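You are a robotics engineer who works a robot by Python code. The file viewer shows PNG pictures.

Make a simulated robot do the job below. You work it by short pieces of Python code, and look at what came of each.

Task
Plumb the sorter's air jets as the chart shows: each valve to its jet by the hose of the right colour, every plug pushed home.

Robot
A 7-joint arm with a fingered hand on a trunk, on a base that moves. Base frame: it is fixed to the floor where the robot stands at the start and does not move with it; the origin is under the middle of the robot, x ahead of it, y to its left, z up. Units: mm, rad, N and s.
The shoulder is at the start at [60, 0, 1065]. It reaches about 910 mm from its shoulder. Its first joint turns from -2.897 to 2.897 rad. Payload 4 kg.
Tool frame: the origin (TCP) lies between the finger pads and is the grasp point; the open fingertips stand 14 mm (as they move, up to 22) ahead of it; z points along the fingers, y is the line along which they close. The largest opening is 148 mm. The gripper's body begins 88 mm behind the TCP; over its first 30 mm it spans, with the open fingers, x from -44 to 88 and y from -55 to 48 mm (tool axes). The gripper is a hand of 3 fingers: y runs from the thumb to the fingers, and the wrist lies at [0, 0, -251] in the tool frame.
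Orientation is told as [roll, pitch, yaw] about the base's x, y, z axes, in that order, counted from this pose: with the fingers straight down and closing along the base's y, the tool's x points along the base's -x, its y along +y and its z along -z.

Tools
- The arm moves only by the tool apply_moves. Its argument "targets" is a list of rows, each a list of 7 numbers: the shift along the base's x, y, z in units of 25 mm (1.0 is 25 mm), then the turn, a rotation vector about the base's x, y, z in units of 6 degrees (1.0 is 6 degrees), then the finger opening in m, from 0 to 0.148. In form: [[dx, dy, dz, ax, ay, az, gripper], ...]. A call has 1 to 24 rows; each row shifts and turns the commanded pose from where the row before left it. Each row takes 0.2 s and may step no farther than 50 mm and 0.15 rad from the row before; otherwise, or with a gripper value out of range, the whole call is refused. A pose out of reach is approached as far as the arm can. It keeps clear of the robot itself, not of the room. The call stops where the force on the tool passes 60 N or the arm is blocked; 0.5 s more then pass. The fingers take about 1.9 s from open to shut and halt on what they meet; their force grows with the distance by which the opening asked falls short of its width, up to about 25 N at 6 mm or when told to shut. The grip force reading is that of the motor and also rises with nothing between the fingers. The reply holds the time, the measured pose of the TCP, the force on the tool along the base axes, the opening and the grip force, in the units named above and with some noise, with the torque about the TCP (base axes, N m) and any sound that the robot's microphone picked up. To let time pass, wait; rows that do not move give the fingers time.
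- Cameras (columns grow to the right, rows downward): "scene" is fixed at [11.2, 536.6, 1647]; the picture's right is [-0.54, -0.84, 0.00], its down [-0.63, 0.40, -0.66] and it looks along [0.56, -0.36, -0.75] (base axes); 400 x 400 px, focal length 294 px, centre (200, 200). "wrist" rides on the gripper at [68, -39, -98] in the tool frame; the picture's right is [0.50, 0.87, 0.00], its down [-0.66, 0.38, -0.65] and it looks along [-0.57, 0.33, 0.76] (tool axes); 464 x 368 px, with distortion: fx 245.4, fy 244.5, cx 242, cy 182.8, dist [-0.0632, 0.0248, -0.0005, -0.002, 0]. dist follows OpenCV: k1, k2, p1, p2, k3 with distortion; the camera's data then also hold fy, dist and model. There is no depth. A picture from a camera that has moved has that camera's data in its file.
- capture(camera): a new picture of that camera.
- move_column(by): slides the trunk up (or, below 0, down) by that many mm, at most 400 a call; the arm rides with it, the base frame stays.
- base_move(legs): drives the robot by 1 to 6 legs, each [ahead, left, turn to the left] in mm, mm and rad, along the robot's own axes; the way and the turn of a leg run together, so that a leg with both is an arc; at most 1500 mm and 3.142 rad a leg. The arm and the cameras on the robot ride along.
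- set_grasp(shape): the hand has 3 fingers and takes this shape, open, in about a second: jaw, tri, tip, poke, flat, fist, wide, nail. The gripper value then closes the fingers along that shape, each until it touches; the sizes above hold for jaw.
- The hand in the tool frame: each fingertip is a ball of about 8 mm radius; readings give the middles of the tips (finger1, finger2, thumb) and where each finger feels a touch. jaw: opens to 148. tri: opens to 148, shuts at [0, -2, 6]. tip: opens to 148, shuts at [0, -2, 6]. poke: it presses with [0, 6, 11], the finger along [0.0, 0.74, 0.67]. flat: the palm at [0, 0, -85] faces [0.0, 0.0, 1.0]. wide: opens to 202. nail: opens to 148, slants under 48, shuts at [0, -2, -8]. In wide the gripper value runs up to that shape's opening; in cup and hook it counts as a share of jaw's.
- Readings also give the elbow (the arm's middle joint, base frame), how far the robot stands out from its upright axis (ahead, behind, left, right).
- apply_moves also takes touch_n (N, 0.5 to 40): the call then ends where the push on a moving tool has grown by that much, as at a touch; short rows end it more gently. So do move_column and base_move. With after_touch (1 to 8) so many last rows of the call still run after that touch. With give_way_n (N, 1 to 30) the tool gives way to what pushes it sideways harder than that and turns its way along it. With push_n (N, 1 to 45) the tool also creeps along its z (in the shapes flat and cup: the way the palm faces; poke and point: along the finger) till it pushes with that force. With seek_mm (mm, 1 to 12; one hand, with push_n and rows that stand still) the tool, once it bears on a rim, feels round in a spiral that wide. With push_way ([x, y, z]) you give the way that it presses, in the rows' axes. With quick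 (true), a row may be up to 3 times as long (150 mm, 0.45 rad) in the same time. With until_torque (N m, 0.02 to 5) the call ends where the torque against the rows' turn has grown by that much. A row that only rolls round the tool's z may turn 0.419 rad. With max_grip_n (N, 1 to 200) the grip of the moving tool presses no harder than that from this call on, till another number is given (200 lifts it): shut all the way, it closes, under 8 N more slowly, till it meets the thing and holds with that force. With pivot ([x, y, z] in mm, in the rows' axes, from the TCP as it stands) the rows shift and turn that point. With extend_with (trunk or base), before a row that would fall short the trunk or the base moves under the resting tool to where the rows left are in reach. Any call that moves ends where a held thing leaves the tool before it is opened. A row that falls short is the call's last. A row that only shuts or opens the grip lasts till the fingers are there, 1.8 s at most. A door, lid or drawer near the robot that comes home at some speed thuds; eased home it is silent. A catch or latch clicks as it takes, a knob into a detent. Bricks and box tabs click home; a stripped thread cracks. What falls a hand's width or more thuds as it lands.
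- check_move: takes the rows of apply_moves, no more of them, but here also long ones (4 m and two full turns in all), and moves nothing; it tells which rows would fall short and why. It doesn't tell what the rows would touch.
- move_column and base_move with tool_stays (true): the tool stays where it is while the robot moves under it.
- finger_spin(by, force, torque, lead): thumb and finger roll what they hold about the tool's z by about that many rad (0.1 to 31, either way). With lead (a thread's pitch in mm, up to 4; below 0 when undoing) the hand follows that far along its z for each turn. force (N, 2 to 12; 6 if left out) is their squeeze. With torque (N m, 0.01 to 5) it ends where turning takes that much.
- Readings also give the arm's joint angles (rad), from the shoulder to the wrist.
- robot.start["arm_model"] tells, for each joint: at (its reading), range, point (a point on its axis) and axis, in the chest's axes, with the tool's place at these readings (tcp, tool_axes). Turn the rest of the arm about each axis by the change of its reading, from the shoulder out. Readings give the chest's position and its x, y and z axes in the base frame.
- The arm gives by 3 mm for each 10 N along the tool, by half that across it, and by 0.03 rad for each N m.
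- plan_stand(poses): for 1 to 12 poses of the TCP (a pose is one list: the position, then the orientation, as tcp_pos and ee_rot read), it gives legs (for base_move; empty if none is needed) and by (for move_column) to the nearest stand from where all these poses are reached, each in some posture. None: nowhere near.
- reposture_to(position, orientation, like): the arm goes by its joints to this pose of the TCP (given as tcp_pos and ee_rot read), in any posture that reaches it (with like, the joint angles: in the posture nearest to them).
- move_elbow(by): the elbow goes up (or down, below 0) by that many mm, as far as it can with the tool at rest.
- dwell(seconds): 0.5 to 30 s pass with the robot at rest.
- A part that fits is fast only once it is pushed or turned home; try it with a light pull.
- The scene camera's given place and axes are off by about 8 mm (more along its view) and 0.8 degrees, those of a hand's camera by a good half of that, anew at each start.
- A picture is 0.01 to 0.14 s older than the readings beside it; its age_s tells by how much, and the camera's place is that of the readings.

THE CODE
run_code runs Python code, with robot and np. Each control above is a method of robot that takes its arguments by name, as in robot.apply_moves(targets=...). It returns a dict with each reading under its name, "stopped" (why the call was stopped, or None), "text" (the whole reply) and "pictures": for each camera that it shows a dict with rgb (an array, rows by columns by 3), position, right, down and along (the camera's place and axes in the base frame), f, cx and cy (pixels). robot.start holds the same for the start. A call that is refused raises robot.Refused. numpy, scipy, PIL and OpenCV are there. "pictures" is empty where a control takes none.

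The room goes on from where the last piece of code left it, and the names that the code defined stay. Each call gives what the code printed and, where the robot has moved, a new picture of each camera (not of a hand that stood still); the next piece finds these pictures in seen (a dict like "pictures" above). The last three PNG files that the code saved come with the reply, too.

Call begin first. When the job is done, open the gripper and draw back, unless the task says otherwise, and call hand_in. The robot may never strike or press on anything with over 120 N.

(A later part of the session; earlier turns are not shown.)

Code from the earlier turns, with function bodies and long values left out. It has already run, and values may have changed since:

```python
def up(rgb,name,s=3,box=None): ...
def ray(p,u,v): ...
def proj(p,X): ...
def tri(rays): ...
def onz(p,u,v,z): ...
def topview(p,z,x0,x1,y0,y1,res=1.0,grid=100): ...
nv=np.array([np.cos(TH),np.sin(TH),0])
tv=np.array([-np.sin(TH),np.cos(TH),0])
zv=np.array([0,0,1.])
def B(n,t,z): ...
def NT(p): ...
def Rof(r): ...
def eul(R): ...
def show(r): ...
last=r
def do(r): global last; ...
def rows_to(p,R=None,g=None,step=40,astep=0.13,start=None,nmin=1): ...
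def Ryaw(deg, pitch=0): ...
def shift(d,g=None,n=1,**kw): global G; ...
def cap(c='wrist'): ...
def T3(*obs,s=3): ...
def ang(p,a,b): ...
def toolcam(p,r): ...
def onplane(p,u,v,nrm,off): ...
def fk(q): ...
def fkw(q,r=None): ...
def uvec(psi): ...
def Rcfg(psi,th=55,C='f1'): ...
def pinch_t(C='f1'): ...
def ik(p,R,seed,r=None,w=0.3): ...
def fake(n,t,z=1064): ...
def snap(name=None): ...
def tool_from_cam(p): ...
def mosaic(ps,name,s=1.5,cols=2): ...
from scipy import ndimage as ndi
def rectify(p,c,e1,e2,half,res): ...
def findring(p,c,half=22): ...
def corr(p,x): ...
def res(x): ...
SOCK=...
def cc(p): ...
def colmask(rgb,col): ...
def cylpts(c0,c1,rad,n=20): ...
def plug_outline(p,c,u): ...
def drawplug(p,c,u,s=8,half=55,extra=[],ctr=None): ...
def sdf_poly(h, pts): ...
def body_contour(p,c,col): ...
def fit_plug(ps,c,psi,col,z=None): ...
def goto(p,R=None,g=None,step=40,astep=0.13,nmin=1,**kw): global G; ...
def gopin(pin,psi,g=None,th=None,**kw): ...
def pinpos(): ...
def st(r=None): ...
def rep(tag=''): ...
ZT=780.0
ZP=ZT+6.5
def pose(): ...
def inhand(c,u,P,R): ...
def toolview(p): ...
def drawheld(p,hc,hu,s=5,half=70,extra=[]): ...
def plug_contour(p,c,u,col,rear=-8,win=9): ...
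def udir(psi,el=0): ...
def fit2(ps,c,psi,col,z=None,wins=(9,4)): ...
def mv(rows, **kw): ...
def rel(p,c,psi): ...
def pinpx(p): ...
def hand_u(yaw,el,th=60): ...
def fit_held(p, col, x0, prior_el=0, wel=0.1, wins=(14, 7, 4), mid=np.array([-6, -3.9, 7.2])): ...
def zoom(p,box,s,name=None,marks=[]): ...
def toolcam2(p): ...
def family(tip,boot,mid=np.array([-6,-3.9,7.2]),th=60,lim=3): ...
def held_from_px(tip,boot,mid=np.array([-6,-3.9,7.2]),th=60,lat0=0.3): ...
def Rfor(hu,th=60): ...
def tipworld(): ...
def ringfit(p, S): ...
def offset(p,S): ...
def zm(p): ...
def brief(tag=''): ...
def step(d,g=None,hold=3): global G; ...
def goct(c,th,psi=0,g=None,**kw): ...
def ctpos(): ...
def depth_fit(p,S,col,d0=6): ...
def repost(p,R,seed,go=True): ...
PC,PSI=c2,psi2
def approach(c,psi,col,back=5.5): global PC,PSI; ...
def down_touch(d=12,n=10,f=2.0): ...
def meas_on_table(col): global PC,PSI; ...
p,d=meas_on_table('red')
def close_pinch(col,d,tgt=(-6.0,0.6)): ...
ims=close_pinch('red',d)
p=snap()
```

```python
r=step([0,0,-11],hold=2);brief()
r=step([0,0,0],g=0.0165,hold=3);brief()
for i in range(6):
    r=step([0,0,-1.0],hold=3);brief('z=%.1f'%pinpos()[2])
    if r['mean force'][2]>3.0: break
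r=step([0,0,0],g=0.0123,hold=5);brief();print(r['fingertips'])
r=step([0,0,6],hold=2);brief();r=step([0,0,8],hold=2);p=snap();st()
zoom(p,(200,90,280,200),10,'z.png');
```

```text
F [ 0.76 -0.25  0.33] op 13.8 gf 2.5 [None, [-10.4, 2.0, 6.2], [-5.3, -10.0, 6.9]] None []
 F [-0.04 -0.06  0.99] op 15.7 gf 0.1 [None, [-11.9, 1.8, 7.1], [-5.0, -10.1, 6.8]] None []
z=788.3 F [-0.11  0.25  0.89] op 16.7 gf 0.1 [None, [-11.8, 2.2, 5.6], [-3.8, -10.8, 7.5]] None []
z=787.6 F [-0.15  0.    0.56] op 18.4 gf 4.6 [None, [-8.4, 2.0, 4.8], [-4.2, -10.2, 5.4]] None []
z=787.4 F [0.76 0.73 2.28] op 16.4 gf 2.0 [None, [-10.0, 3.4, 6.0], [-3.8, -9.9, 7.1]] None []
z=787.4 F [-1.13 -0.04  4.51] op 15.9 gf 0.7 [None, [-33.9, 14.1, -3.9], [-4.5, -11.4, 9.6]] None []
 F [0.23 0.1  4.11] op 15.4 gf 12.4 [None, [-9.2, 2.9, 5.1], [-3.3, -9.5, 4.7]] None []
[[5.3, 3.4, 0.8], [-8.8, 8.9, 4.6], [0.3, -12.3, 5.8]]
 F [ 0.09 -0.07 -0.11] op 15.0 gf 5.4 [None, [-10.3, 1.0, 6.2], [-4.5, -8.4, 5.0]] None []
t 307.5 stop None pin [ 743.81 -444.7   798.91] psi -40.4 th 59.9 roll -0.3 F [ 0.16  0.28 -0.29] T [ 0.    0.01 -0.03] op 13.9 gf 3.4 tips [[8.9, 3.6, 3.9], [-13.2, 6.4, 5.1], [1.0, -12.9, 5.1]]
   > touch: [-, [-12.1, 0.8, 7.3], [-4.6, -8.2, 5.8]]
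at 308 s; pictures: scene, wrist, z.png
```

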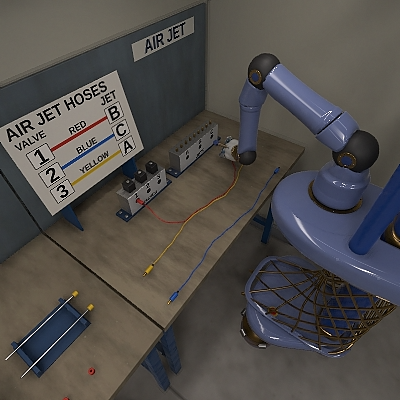

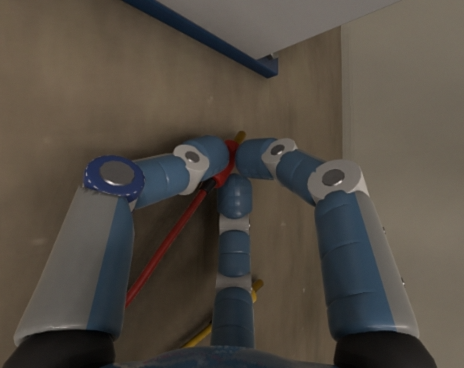

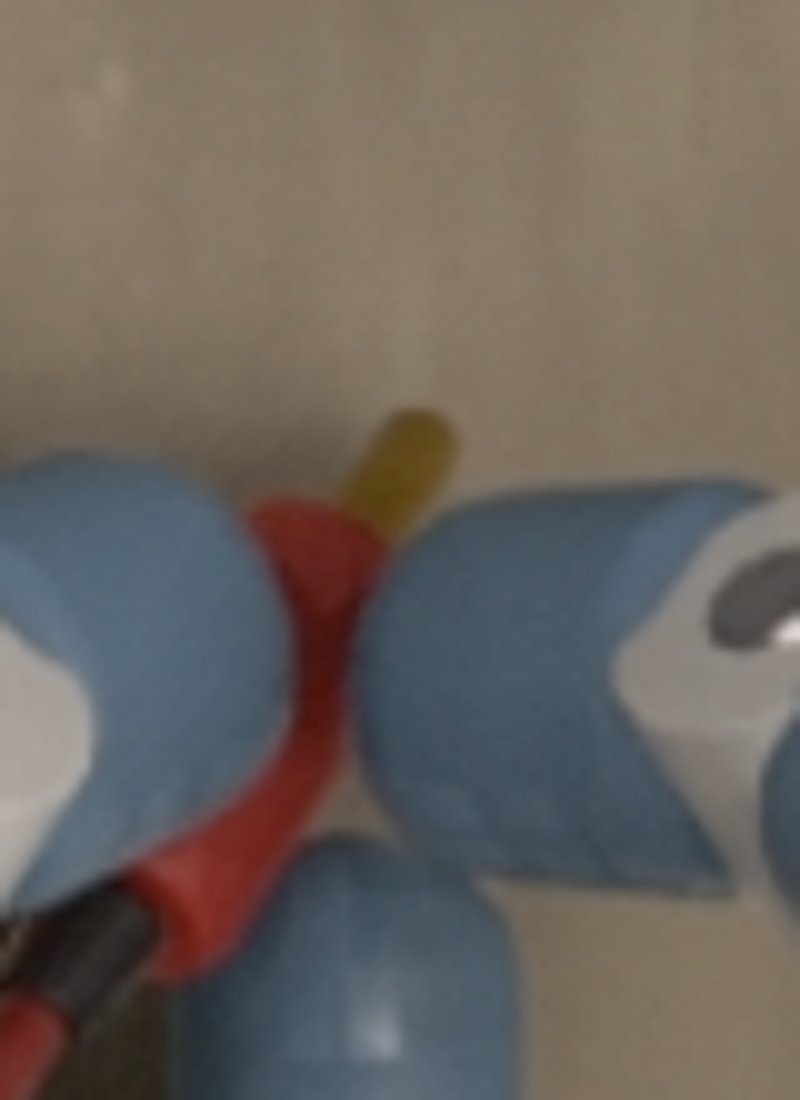

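```python
family((241.5,135.2),(203.8,191.2),mid=np.array([-8,-3.7,6.5]),lim=2.5)
print(pinpx(p))
for i in range(3):
    r=do(robot.dwell(seconds=1.5));brief();p=cap();print(pinpx(p),r['fingertips'])
zoom(p,(200,100,280,210),10,'z.png');
```

```text
s2 129.0 yaw -2.9 el -3.6  pinch from rear 8.1 lat 2.1 up -2.5 tip [31.62 -0.31 -5.22]
s2 130.5 yaw -2.5 el -3.0  pinch from rear 7.5 lat 1.5 up -3.5 tip [32.25 -0.75 -5.88]
s2 132.0 yaw -2.1 el -2.4  pinch from rear 6.9 lat 0.8 up -4.4 tip [32.87 -1.19 -6.53]
s2 133.5 yaw -1.7 el -1.8  pinch from rear 6.4 lat 0.2 up -5.4 tip [33.49 -1.62 -7.17]
s2 135.0 yaw -1.3 el -1.2  pinch from rear 5.8 lat -0.5 up -6.4 tip [34.09 -2.04 -7.8 ]
s2 136.5 yaw -0.9 el -0.6  pinch from rear 5.2 lat -1.1 up -7.4 tip [34.69 -2.46 -8.43]
s2 138.0 yaw -0.5 el 0.1  pinch from rear 4.6 lat -1.8 up -8.4 tip [35.29 -2.87 -9.04]
s2 139.5 yaw -0.0 el 0.7  pinch from rear 4.0 lat -2.5 up -9.4 tip [35.87 -3.28 -9.65]
[239.92 137.62  72.  ]
 F [ 0.07 -0.07 -0.42] op 13.9 gf 3.3 [None, [-12.0, 0.4, 6.6], [-4.2, -9.0, 6.1]] None []
[239.94 137.67  75.  ] [[8.9, 3.6, 3.9], [-13.2, 6.4, 5.1], [1.0, -12.9, 5.1]]
 F [ 0.11  0.15 -0.31] op 13.9 gf 2.9 [None, [-12.1, 1.3, 7.2], [-4.7, -8.5, 5.8]] None []
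[239.77 137.7   75.  ] [[8.9, 3.6, 3.9], [-13.2, 6.4, 5.1], [1.0, -12.9, 5.1]]
 F [ 0.13  0.07 -0.31] op 13.9 gf 3.4 [None, [-12.2, 1.0, 7.6], [-4.2, -9.2, 6.0]] None []
[239.73 137.77  77.  ] [[8.9, 3.6, 3.9], [-13.2, 6.4, 5.1], [1.0, -12.9, 5.1]]
at 312 s; pictures: scene, wrist, z.png
```

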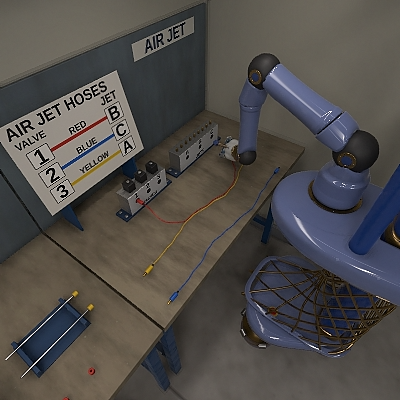

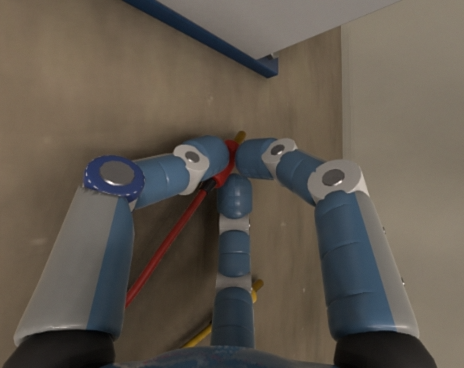

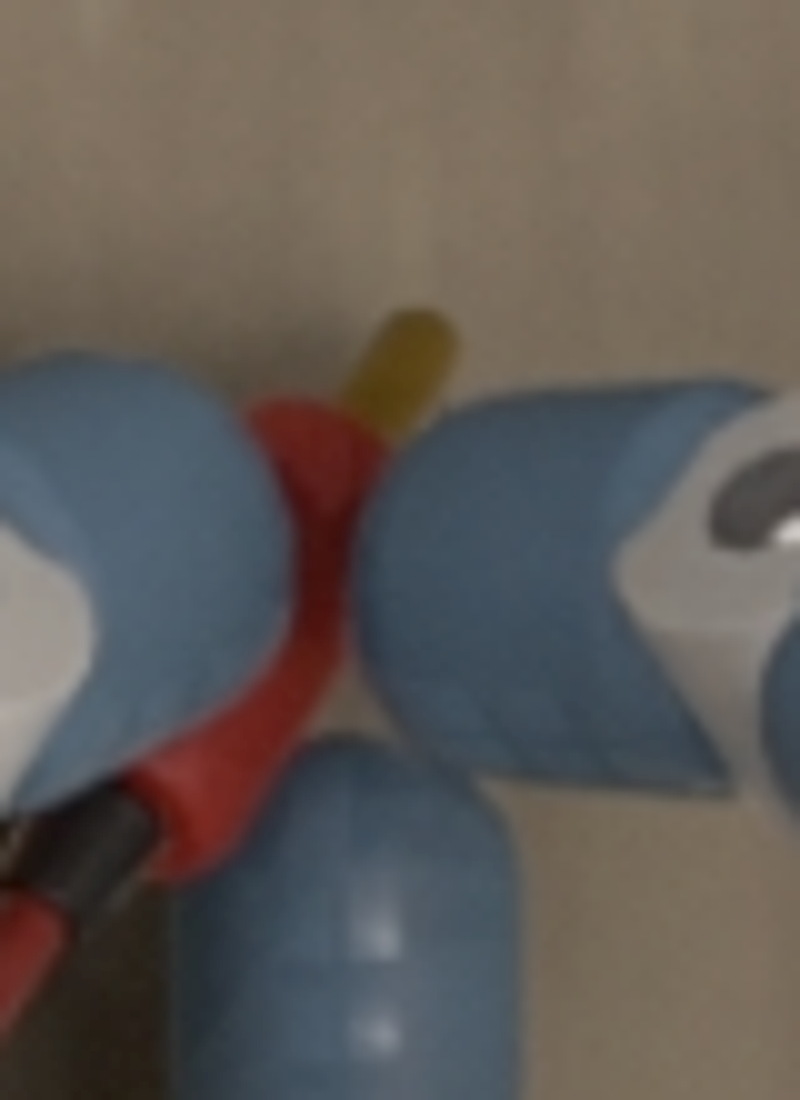

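```python
S=SOCK['B']
r=gopin(B(745,-435,840),-35,step=12);brief()
if r['stopped'] is None: r=gopin(B(765,-345,847),2,step=14,astep=0.08)
p=snap();st();print(pinpx(p),ringfit(p,S))
zoom(p,(190,90,280,210),10,'z.png');
```

```text
F [ 0.15 -0.17 -0.3 ] op 13.9 gf 3.2 [None, [-11.8, 0.9, 6.5], [-4.8, -9.2, 6.0]] None []
t 316.0 stop None pin [ 766.53 -346.84  845.41] psi 2.0 th 59.9 roll 0.3 F [ 0.21 -0.19  0.07] T [-0.01  0.05  0.01] op 14.0 gf 3.5 tips [[8.9, 3.6, 3.9], [-13.2, 6.4, 5.1], [0.0, -11.7, 5.4]]
   > touch: [-, [-11.9, 0.3, 7.2], [-5.4, -8.6, 6.2]]
[240.44 137.2   67.  ] (array([892.77, -25.86, 841.72]), 90)
at 316 s; pictures: scene, wrist, z.png
```

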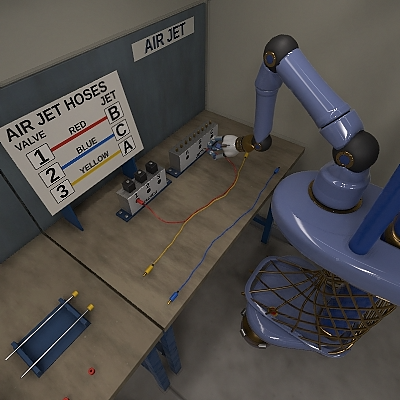

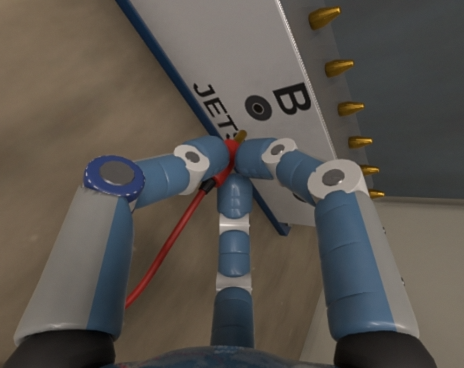

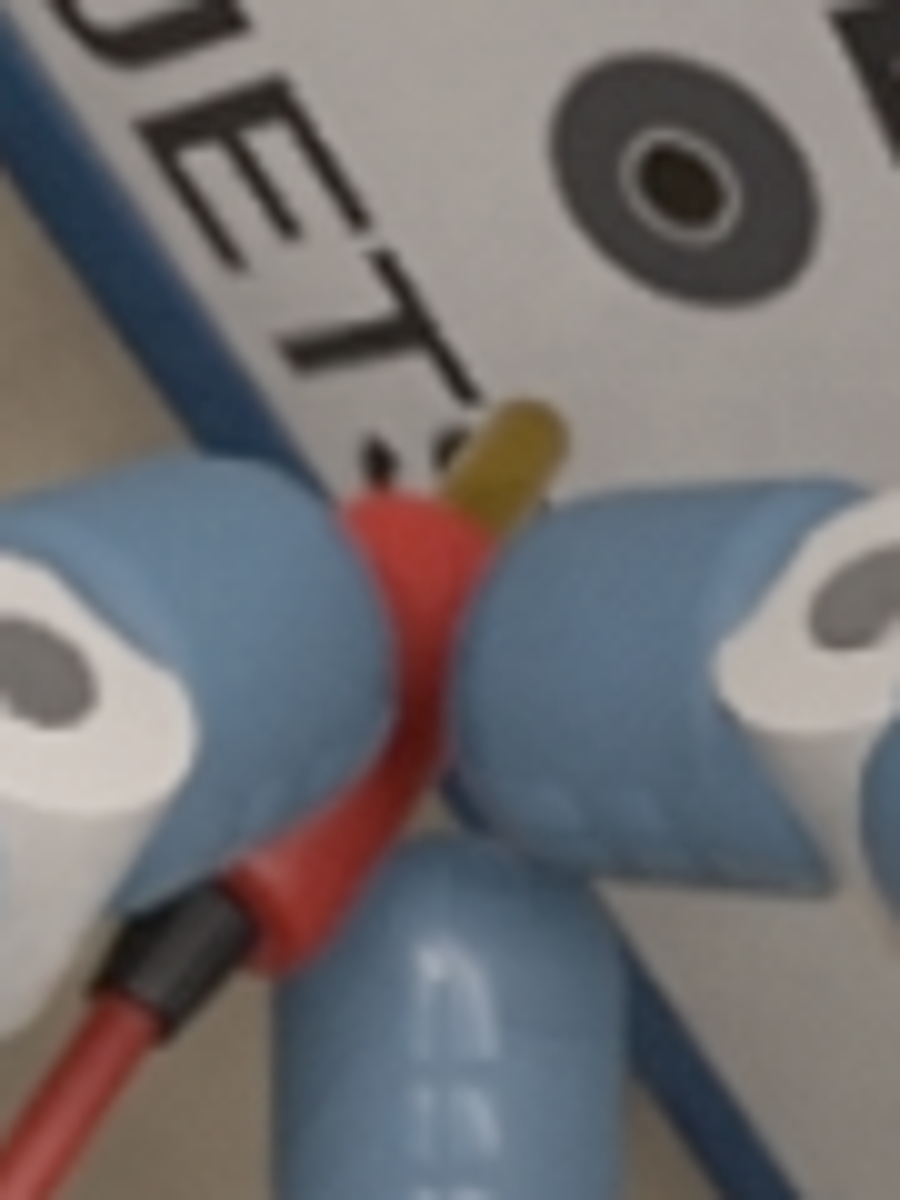

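```python
mid=np.array([-8.3,-4.1,6.6])
family((242.5,134.3),(202.9,191.2),mid=mid,lim=2.5)
ht,hu=held_from_px((242.5,134.3),(202.9,191.2),mid=mid,lat0=0.6)
Rin=Rfor(hu)
r=goto(S-(6+2.3)*nv-Rin@ht,Rin,step=8,astep=0.06);p=snap();st();print(pinpx(p));d=offset(p,S)
def zm(p,d=None,s=6):
    a,R=tool_from_cam(p);X=[a+R@ht,a+R@(ht-47.7*hu)]
    if d is not None: X.append(a+R@(ht+(d[0]+2.3)*hu))
    return zoom(p,(195,95,280,205),s,None,marks=list(proj(cc(p),np.array(X))))
up(zm(p,d,8),'z.png',1)
```

```text
s2 129.0 yaw -2.5 el -1.7  pinch from rear 8.2 lat 2.3 up -1.8 tip [31.48  0.33 -3.88]
s2 130.5 yaw -2.0 el -1.0  pinch from rear 7.6 lat 1.7 up -2.8 tip [32.09 -0.09 -4.51]
s2 132.0 yaw -1.6 el -0.4  pinch from rear 7.0 lat 1.0 up -3.7 tip [32.69 -0.51 -5.13]
s2 133.5 yaw -1.2 el 0.3  pinch from rear 6.4 lat 0.4 up -4.7 tip [33.28 -0.92 -5.74]
s2 135.0 yaw -0.8 el 0.9  pinch from rear 5.9 lat -0.3 up -5.7 tip [33.86 -1.32 -6.34]
s2 136.5 yaw -0.3 el 1.6  pinch from rear 5.3 lat -0.9 up -6.7 tip [34.44 -1.72 -6.93]
s2 138.0 yaw 0.1 el 2.3  pinch from rear 4.7 lat -1.6 up -7.7 tip [35.   -2.1  -7.51]
s2 139.5 yaw 0.6 el 3.0  pinch from rear 4.1 lat -2.2 up -8.8 tip [35.56 -2.49 -8.08]
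held: yaw -2.0 el -0.9 from rear 7.5 lat 1.5 up -3.0
t 317.4 stop None pin [ 784.09 -344.51  848.2 ] psi 2.1 th 61.0 roll 0.1 F [ 0.28 -0.14  0.37] T [-0.01  0.    0.03] op 14.0 gf 3.3 tips [[8.9, 3.6, 3.9], [-13.2, 6.4, 5.1], [0.0, -11.7, 5.4]]
   > touch: [-, [-11.2, 0.8, 6.9], [-4.7, -8.9, 5.4]]
[241.37 136.46  77.  ]
ring (array([ 824.2 , -344.38,  840.61]), 73) tip->hole (gap,t,z) [ 5.3  -0.16 -3.52]
at 317 s; pictures: scene, wrist, z.png
```

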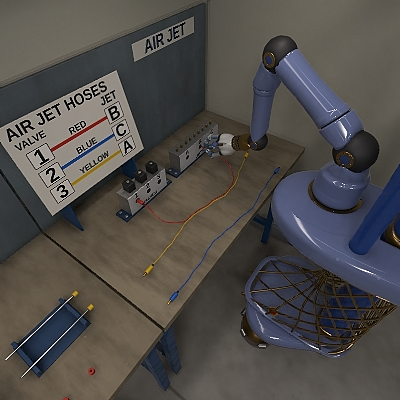

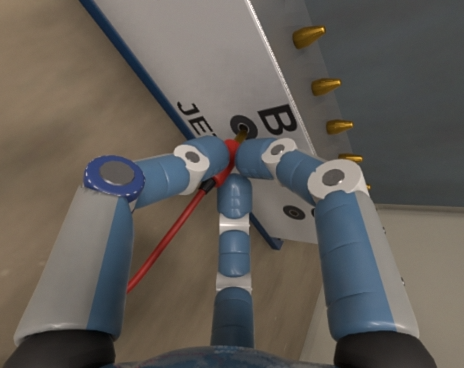

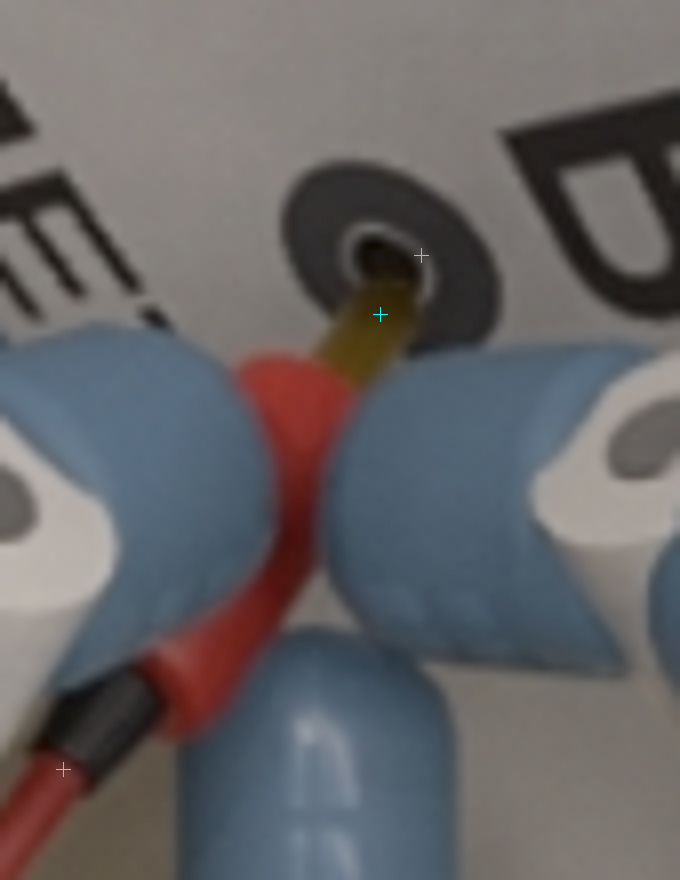

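```python
ht,hu=held_from_px((243.3,133.7),(202.7,191.2),mid=mid,lat0=0.6)
d=offset(p,S)
r=step(B(d[0]-2.5,d[1],d[2]),hold=2);p=cap();d=offset(p,S);ims=[zm(p,d)]
c_=np.where(np.abs(d[1:])>0.7,d[1:],0)
r=shift(B(d[0]+1.5,*c_),n=3,touch_n=1.6);brief();p=cap();d=offset(p,S);ims.append(zm(p))
r=step([0,0,0]);brief()
mosaic(ims,'m.png',1.2)
```

```text
held: yaw -1.5 el 0.5 from rear 7.4 lat 1.5 up -3.0
ring (array([ 824.2 , -344.38,  840.61]), 73) tip->hole (gap,t,z) [ 5.21 -0.43 -4.29]
ring (array([ 824.2 , -344.55,  840.78]), 64) tip->hole (gap,t,z) [ 2.78 -0.11  0.15]
 F [ 0.06 -0.13 -0.8 ] op 12.4 gf 0.1 None stopped in row 3: the held thing left the tool; the commanded pose is now the measured one []
ring (array([ 824.2 , -344.33,  841.5 ]), 65) tip->hole (gap,t,z) [-2.   -0.17  0.78]
 F [ 0.34  0.22 -0.19] op 12.4 gf 0.2 None None []
at 320 s; pictures: scene, wrist, m.png
```

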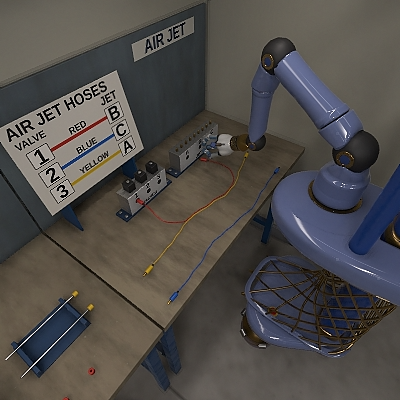

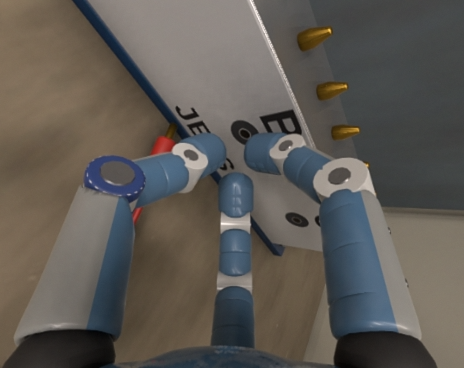

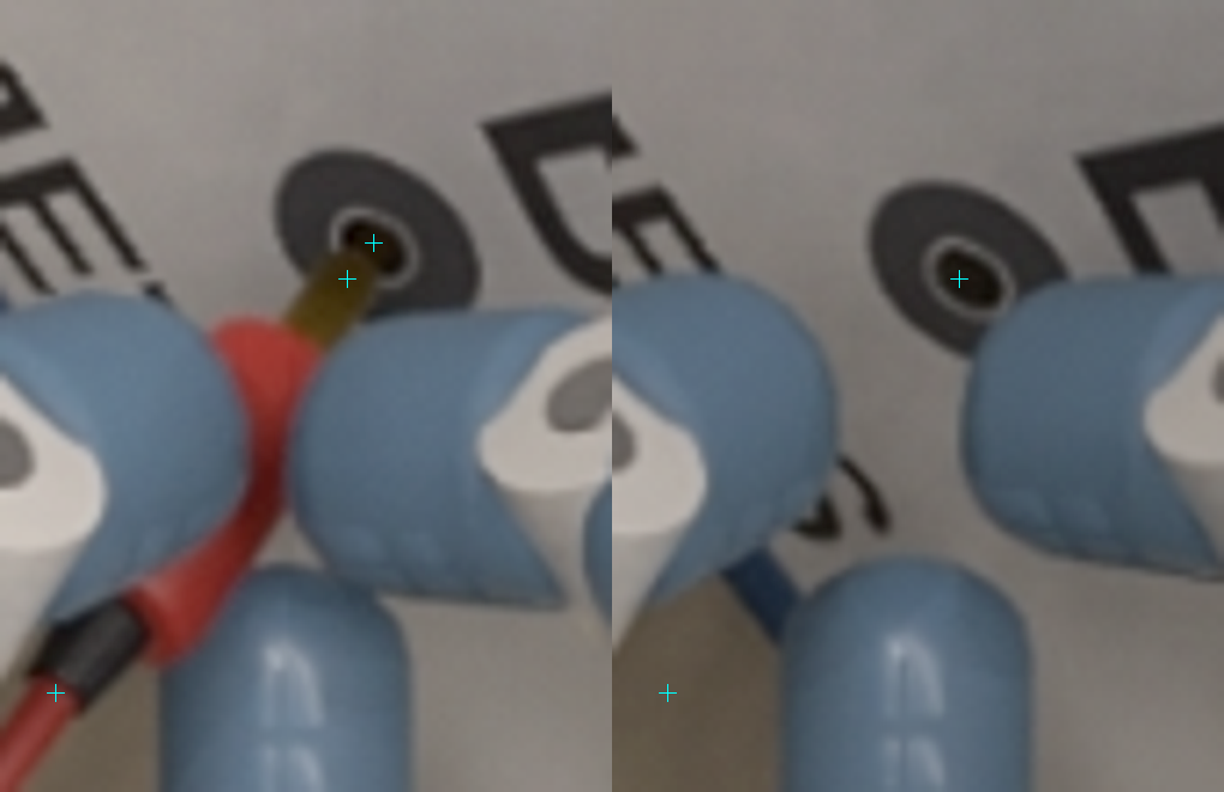

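```python
r=shift(B(-25,0,0),n=3);r=gopin(B(765,-340,815),0,g=0.04,step=12);r=step([0,0,0]);p=snap();st()
m=colmask(p['rgb'],'red')>0.5
m=ndi.binary_opening(m,np.ones((11,11)));yy,xx=np.nonzero(m);c0=onz(cc(p),xx.mean()+.5,yy.mean()+.5,ZP);print(NT(c0))
c2,psi2,e=fit2([p],c0,0,'red',z=ZP,wins=(14,8,4));print(NT(c2),psi2,e)
up(drawplug(p,c2,uvec(psi2),s=5,half=70),'m.png',1)
```

```text
t 323.8 stop None pin [ 762.45 -340.4   813.15] psi -0.3 th 60.0 roll 0.3 F [-0.02 -0.02  0.37] T [0.   0.   0.01] op 40.0 gf 0.0 tips [[24.0, 13.4, 6.1], [-24.6, 14.4, 4.9], [0.0, -27.9, 5.4]]
[ 798.77 -334.57  786.5 ]
[ 797.  -335.2  786.5] 19.29260842022689 0.6128747968684954
at 324 s; pictures: scene, wrist, m.png
```

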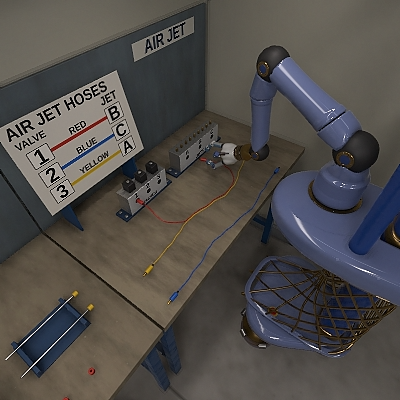

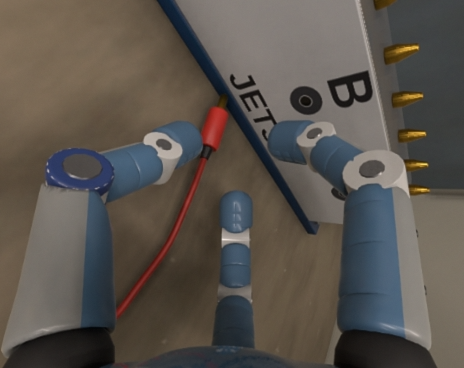

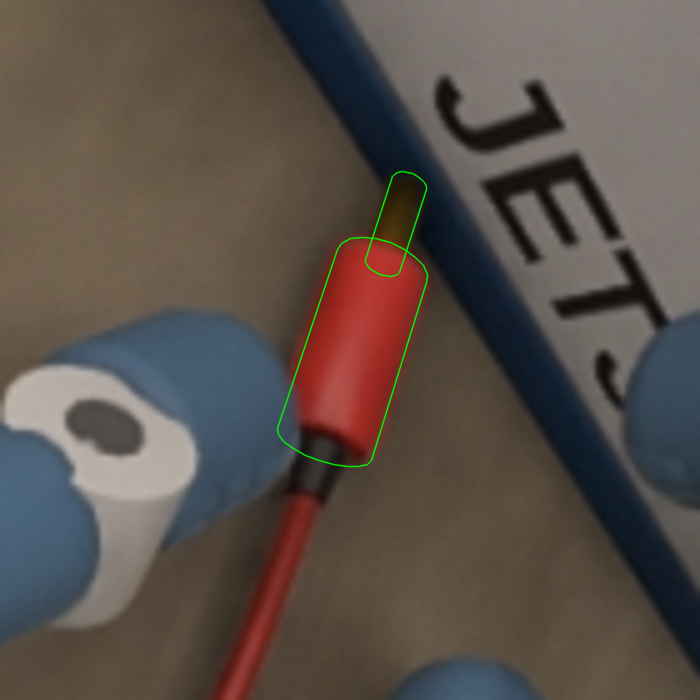

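```python
PC,PSI=c2,psi2
r=do(robot.apply_moves(targets=[[0,0,0,0,0,0,0.029]]*4,max_grip_n=3));G=0.029
r=gopin(PC-7*uvec(PSI)+14*zv,PSI,step=10,astep=0.07);r=step([0,0,0]);p=snap()
c3,psi3,e=fit2([p],PC,PSI,'red',z=ZP,wins=(6,4));d=rel(p,c3,psi3);print(NT(c3),psi3,d)
PC=(PC+c3)/2;PSI=(PSI+psi3)/2
def down_touch(d=12,n=10,f=2.2):
    for k in range(4):
        r=shift([0,0,-d],n=n,touch_n=f)
        r=step([0,0,0],hold=2)
        if r['mean force'][2]>1.0: return r
        d,n=4,4
    return r
e_=PC-7*uvec(PSI)-pinpos();r=shift([e_[0],e_[1],-4],n=2)
r=down_touch();st()
p,d=meas_on_table('red')
up(drawplug(p,PC,uvec(PSI),s=5,half=60),'m.png',1)
```

```text
[ 796.08 -333.52  786.5 ] 19.23470593017572 [-5.67 -0.26 15.8 ]
t 331.9 stop None pin [ 791.02 -338.02  791.57] psi 19.4 th 60.1 roll -0.4 F [ 0.17 -0.15  2.06] T [-0.04 -0.    0.05] op 28.9 gf 0.2 tips [[20.3, 11.0, 6.0], [-20.1, 10.9, 6.9], [-0.2, -23.2, 6.0]]
   > touch: [-, [-41.5, 16.5, -5.3], [-4.7, -24.0, 14.3]]
table 779.9 fit [ 798.5  -335.15  786.44] 20.5 0.68 rel [-6.53 -1.73  4.92]
at 332 s; pictures: scene, wrist, m.png
```

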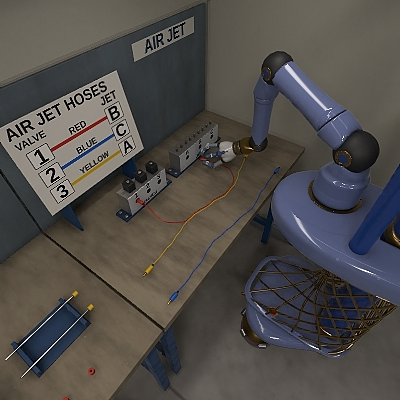

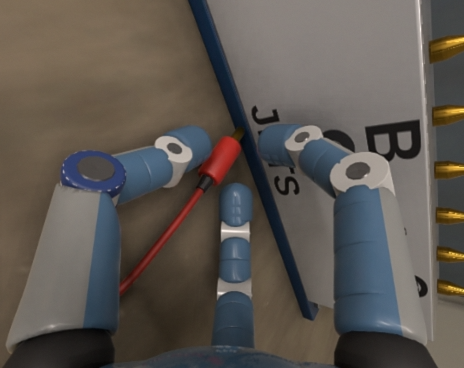

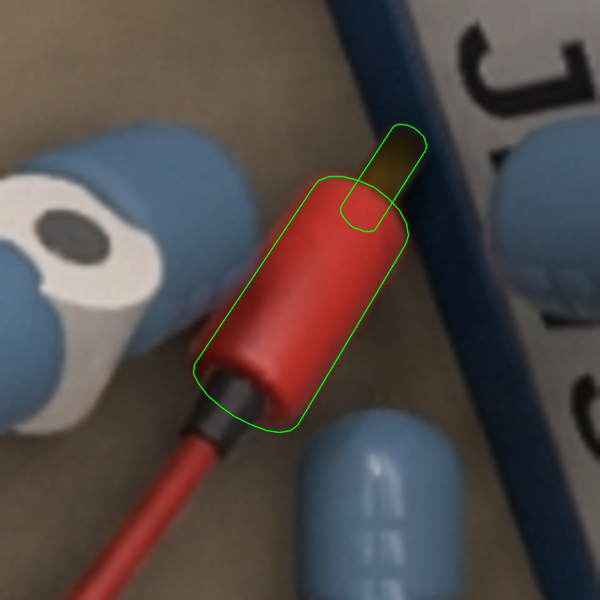

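```python
def press(F=2.5,nmax=6,dz=0.9):
    for i in range(nmax):
        if last.get('mean force',[0,0,0])[2]>F: break
        r=step([0,0,-dz],hold=3)
    brief('press z=%.1f'%pinpos()[2])
def close_pinch(col,d,tgt=(-7.0,0.3)):
    u=uvec(PSI);l=np.cross(zv,u)
    r=step((tgt[0]-d[0])*u+(tgt[1]-d[1])*l+0.7*zv,hold=2)
    r=step([0,0,0],g=0.022,hold=4);brief('22')
    r=step([0,0,0],hold=3);press(1.5)
    p,d=meas_on_table(col);ims=[drawplug(p,PC,uvec(PSI),s=4,half=60)]
    r=step([0,0,0],g=0.017,hold=4);brief('17');r=step([0,0,0],hold=3);press(2.0)
    r=step([0,0,0],g=0.0125,hold=5);brief('12.5');r=step([0,0,0],hold=3);press(2.5);p=snap();st()
    ims.append(zoom(p,(176,90,296,210),4))
    return ims
ims=close_pinch('red',d)
r=step(-3*uvec(PSI)+5*zv,hold=2);r=step(-5*uvec(PSI)+6*zv,hold=2);p=snap();st()
zoom(p,(195,95,275,205),10,'z.png');mosaic(ims,'m.png',1)
```

```text
22 F [ 0.22 -0.33  0.53] op 24.6 gf 3.2 None stopped in row 3: the held thing left the tool; the commanded pose is now the measured one []
press z=789.3 F [0.19 0.18 1.9 ] op 21.4 gf 0.1 [None, [-37.5, 13.7, -4.3], [-4.7, -19.5, 16.0]] None []
table 779.9 fit [ 796.81 -336.17  786.37] 23.4 0.62 rel [-6.76  2.03  2.94]
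17 F [-0.09  0.02  0.73] op 18.7 gf 3.1 [None, [-10.6, 1.8, 5.6], [-3.7, -10.8, 5.7]] None []
press z=787.0 F [0.74 0.83 2.7 ] op 17.9 gf 3.0 [None, [-10.8, 2.4, 4.3], [-4.5, -11.9, 8.1]] None []
12.5 F [0.73 0.67 3.01] op 17.7 gf 3.1 [None, [-11.0, 2.0, 4.9], [-4.4, -12.2, 8.1]] None []
press z=787.2 F [0.7  0.61 3.28] op 17.7 gf 2.3 [None, [-9.7, 1.7, 4.8], [-3.2, -11.9, 8.7]] None []
t 346.1 stop None pin [ 789.42 -336.19  787.24] psi 19.4 th 60.2 roll -0.2 F [0.52 0.57 3.23] T [-0.03 -0.01 -0.01] op 17.7 gf 3.1 tips [[10.4, 7.3, 3.6], [-11.9, 8.4, 4.9], [-0.2, -15.4, 4.9]]
   > touch: [-, [-9.4, 2.2, 4.5], [-3.9, -11.0, 7.8]]
t 348.0 stop None pin [ 782.55 -340.21  799.41] psi 19.5 th 60.1 roll -0.3 F [-0.28 -0.26 -0.46] T [-0.03  0.01  0.02] op 15.9 gf 3.2 tips [[9.7, 5.8, 3.4], [-13.1, 7.5, 5.3], [-0.1, -16.4, 6.5]]
   > touch: [-, [-10.7, 0.1, 5.8], [-3.1, -10.7, 5.5]]
at 348 s; pictures: scene, wrist, z.png, m.png
```

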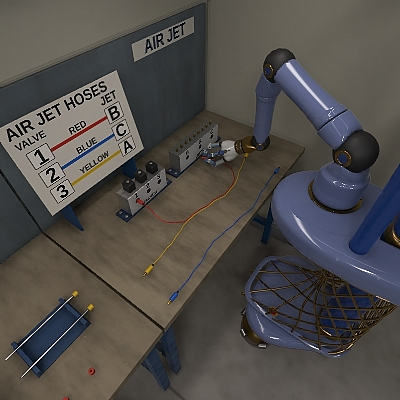

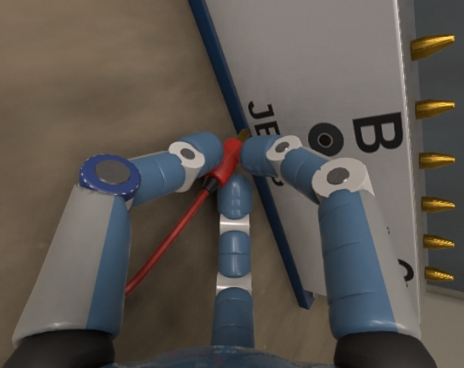

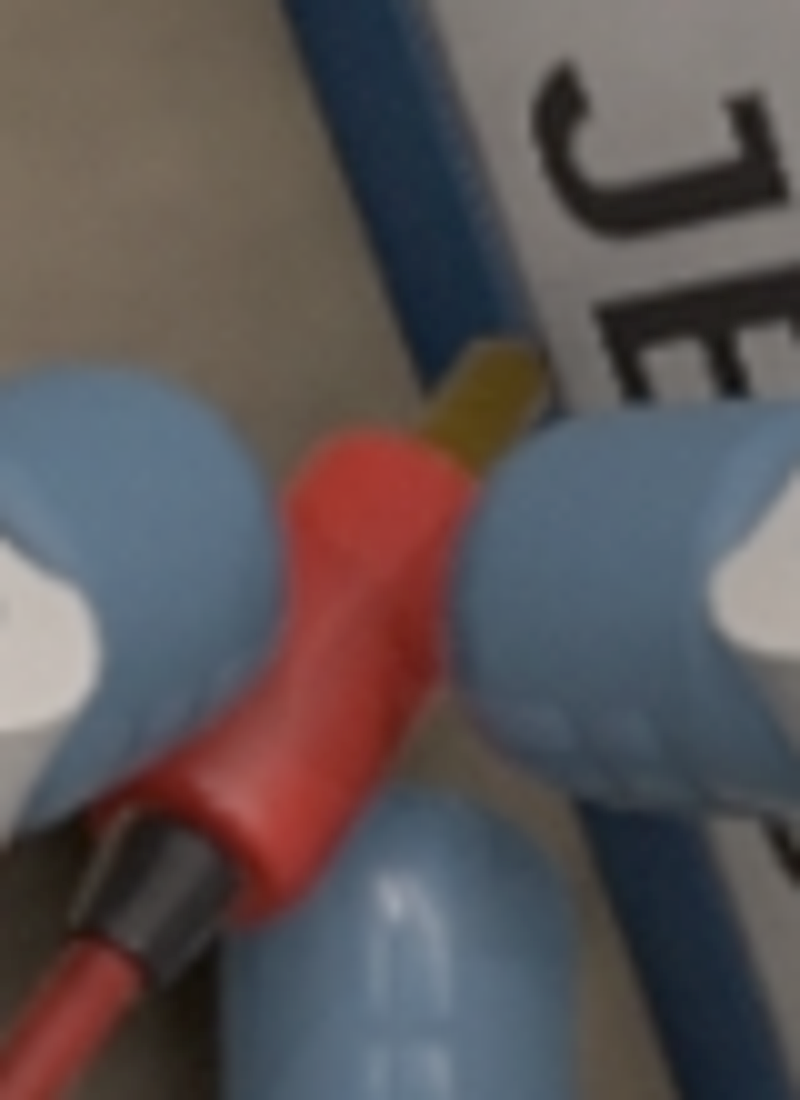

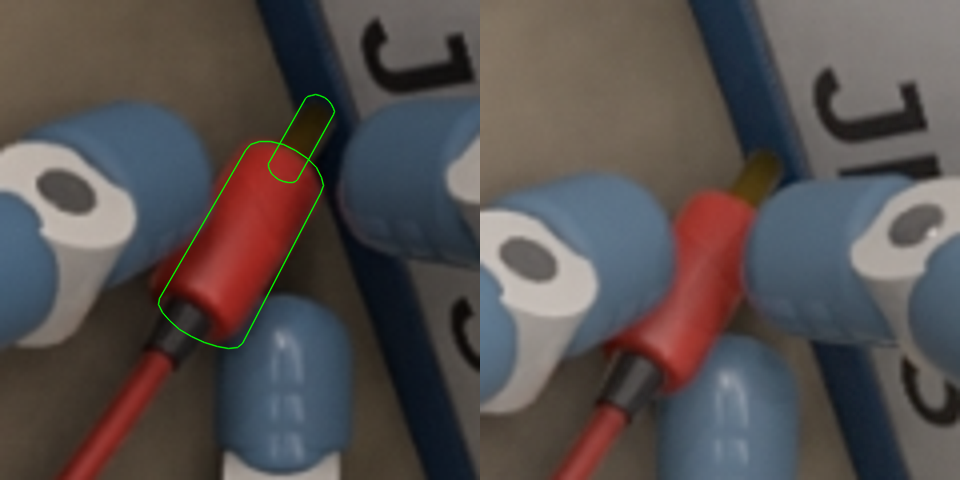

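```python
r=gopin(B(770,-342,825),10,step=10,astep=0.07);brief()
r=gopin(B(768,-345,844),3,step=10,astep=0.07)
def tmid(n=3):
    m=[]
    for i in range(n):
        r=do(robot.dwell(seconds=0.5));t=r.get('touch')
        if t and t[1] and t[2]: m.append((np.array(t[1])+np.array(t[2]))/2)
    return np.mean(m,0)
mid=tmid();p=snap();st();print(mid,pinpx(p))
zoom(p,(195,95,275,205),10,'z.png');
```

```text
F [ 0.9  -0.45  0.  ] op 15.5 gf 3.5 [None, [-11.6, 1.4, 6.0], [-4.3, -11.4, 6.5]] None []
t 352.1 stop None pin [ 766.78 -345.62  843.39] psi 3.4 th 60.0 roll 0.0 F [ 0.11 -0.1  -0.14] T [-0.   -0.01  0.  ] op 15.6 gf 2.9 tips [[8.7, 6.3, 3.6], [-12.6, 8.3, 5.4], [-0.3, -14.9, 5.4]]
   > touch: [-, [-10.5, 1.7, 6.1], [-3.8, -9.8, 6.6]]
[-7.52 -4.97  6.22] [245.   135.08  72.  ]
at 352 s; pictures: scene, wrist, z.png
```

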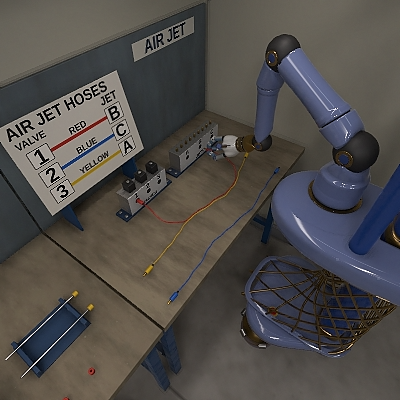

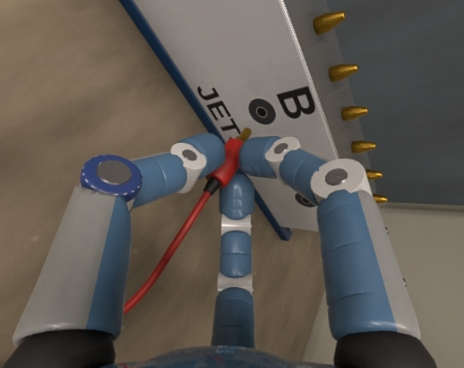

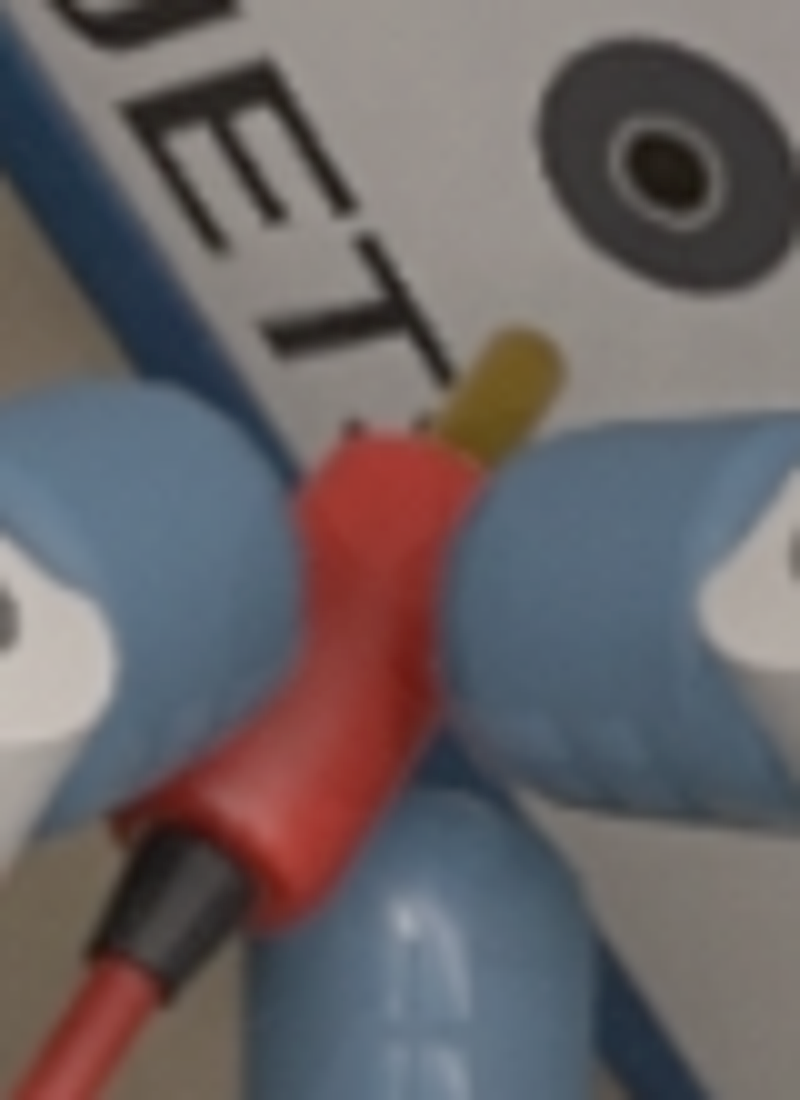

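```python
mid=np.array([-7.4,-4.6,6.2])
family((247.0,131.8),(207.6,192.6),mid=mid,lim=2.0)
ht,hu=held_from_px((247.0,131.8),(207.6,192.6),mid=mid,lat0=0.3)
def lineup(S,gap=3.0):
    Rin=Rfor(hu)
    r=goto(S-(7+2.3)*nv-Rin@ht-0.8*zv,Rin,step=8,astep=0.06);r=step([0,0,0],hold=1);p=cap();brief();d=offset(p,S)
    r=step(B(d[0]-gap,d[1],d[2]),hold=2);p=cap();d=offset(p,S);print(pinpx(p))
    up(zm(p,d,8),'z.png',1);return p,d
p,d=lineup(S)
```

```text
s2 126.0 yaw -0.2 el -0.4  pinch from rear 8.6 lat 1.7 up 1.8 tip [31.    1.92  1.06]
s2 127.5 yaw 0.3 el 0.3  pinch from rear 8.1 lat 1.1 up 0.8 tip [31.59  1.52  0.48]
s2 129.0 yaw 0.7 el 1.0  pinch from rear 7.5 lat 0.4 up -0.1 tip [32.17  1.13 -0.09]
s2 130.5 yaw 1.2 el 1.7  pinch from rear 6.9 lat -0.2 up -1.1 tip [32.74  0.74 -0.65]
s2 132.0 yaw 1.7 el 2.4  pinch from rear 6.3 lat -0.9 up -2.1 tip [33.3   0.36 -1.2 ]
s2 133.5 yaw 2.2 el 3.1  pinch from rear 5.7 lat -1.6 up -3.1 tip [33.85 -0.01 -1.74]
held: yaw 1.0 el 1.3 from rear 7.2 lat 0.1 up -0.6
 F [ 0.21 -0.02 -0.24] op 15.6 gf 2.6 [None, [-10.0, 2.0, 5.9], [-4.2, -10.1, 6.4]] None []
ring (array([ 824.2 , -344.02,  841.63]), 74) tip->hole (gap,t,z) [ 5.37 -1.65  0.75]
ring (array([ 824.2 , -344.06,  839.92]), 71) tip->hole (gap,t,z) [ 2.73  0.23 -0.29]
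[246.12 133.25 104.  ]
at 354 s; pictures: scene, wrist, z.png
```

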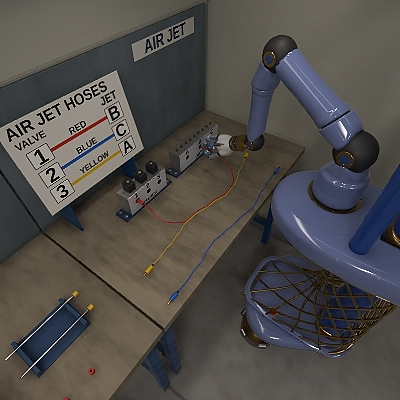

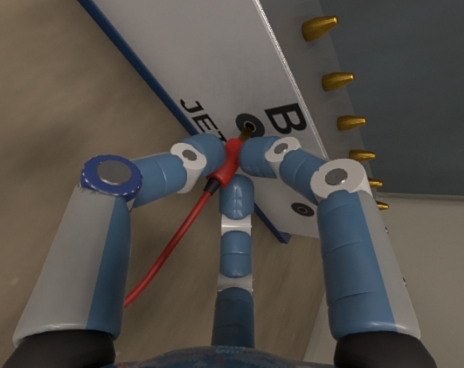

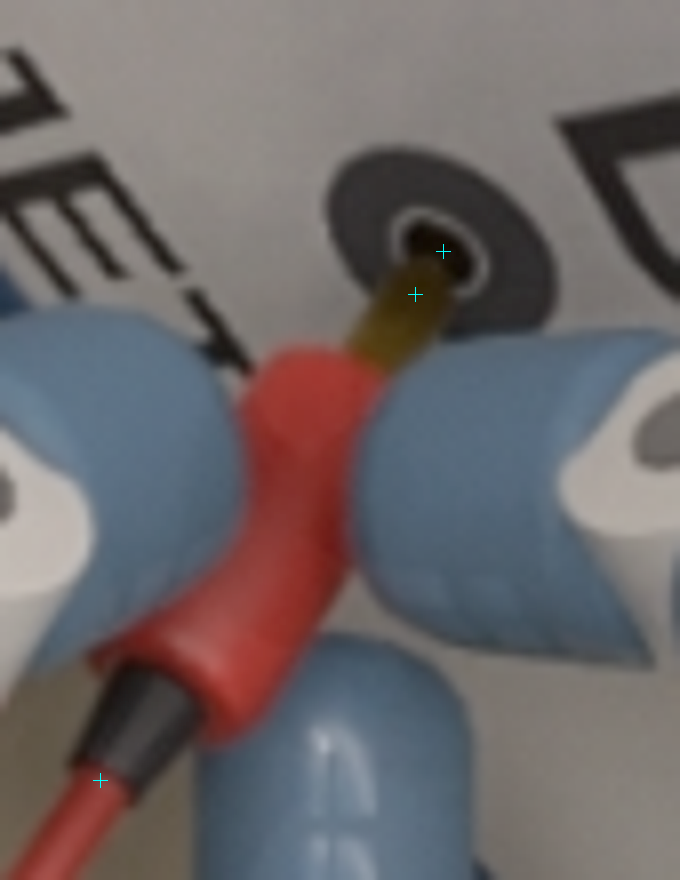

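```python
def creep(d,Fmax=1.2,nmax=7,dn=1.2):
    ims=[]
    for i in range(nmax):
        c_=np.clip(d[1:],-1,1)*(np.abs(d[1:])>0.6)*0.7
        r=step(B(dn,*c_),hold=3);brief(i);p=cap();d=offset(p,S);ims.append(zm(p,None,4))
        if r['stopped'] or -NT(r['mean force'])[0]>Fmax: break
    mosaic(ims[-4:],'m.png',1,cols=4);return p,d
p,d=creep(d)
```

```text
0 F [ 0.07 -0.15  0.05] op 13.3 gf 3.1 [None, [-9.9, 0.8, 6.1], [-4.2, -10.3, 6.5]] None []
ring (array([ 824.2 , -344.76,  842.18]), 69) tip->hole (gap,t,z) [1.34 0.92 0.56]
1 F [-0.79  0.17  0.11] op 13.3 gf 2.6 [None, [-10.1, 1.9, 6.4], [-4.3, -10.2, 7.3]] None []
ring (array([ 824.2 , -343.51,  842.34]), 62) tip->hole (gap,t,z) [0.26 0.63 1.24]
2 F [-2.48  0.27  0.36] op 13.3 gf 2.4 [None, [-10.4, 1.1, 6.0], [-4.2, -9.9, 6.2]] None []
ring (array([ 824.2 , -343.46,  840.87]), 62) tip->hole (gap,t,z) [ 0.27  0.42 -0.35]
at 357 s; pictures: scene, wrist, m.png
```

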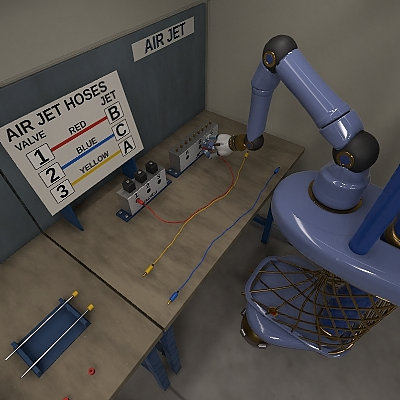

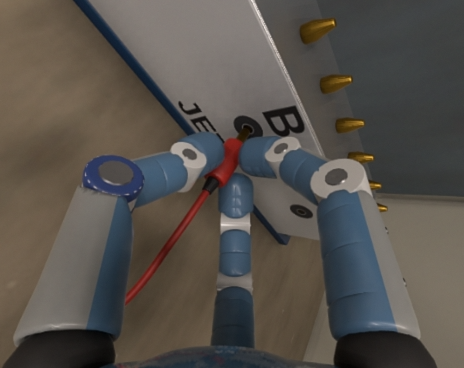

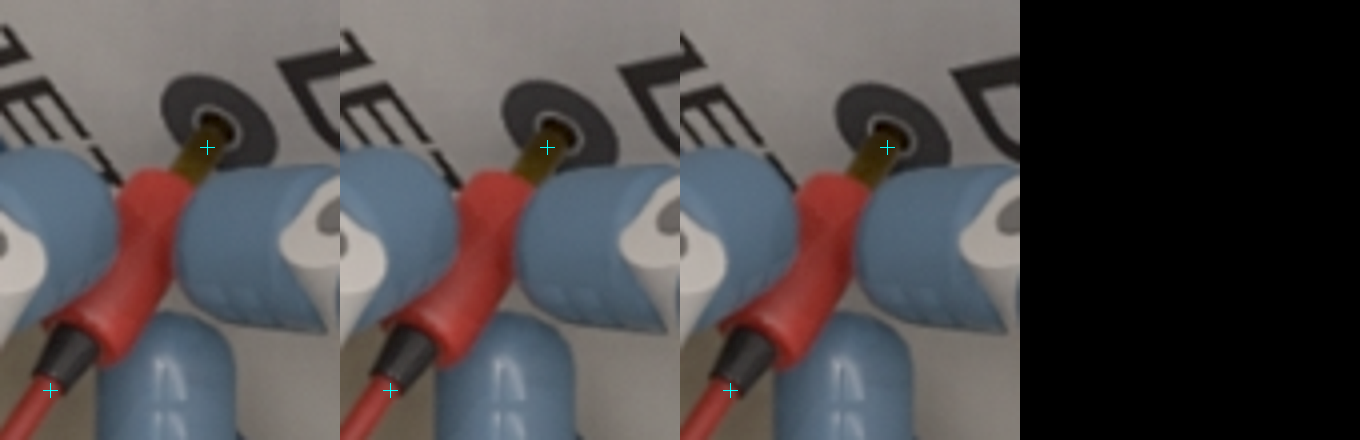

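```python
pc1=p
r=step(B(-1.5,0,0),hold=2);brief()
a,R=tool_from_cam(pc1);rf=ringfit(pc1,S)[0]
zoom(pc1,(225,108,270,153),20,'z.png',marks=list(proj(cc(pc1),np.array([rf,rf-2.0*nv]))))
print(proj(cc(pc1),np.array([rf,rf-2*nv,rf-2*nv+tv,rf-2*nv+zv])))
```

```text
F [-1.9   0.1   0.08] op 13.4 gf 3.1 [None, [-10.3, 1.5, 6.8], [-4.0, -10.0, 6.7]] None []
[[248.02 128.6 ]
 [246.62 130.74]
 [245.82 129.5 ]
 [247.85 130.54]]
at 358 s; pictures: scene, wrist, z.png
```

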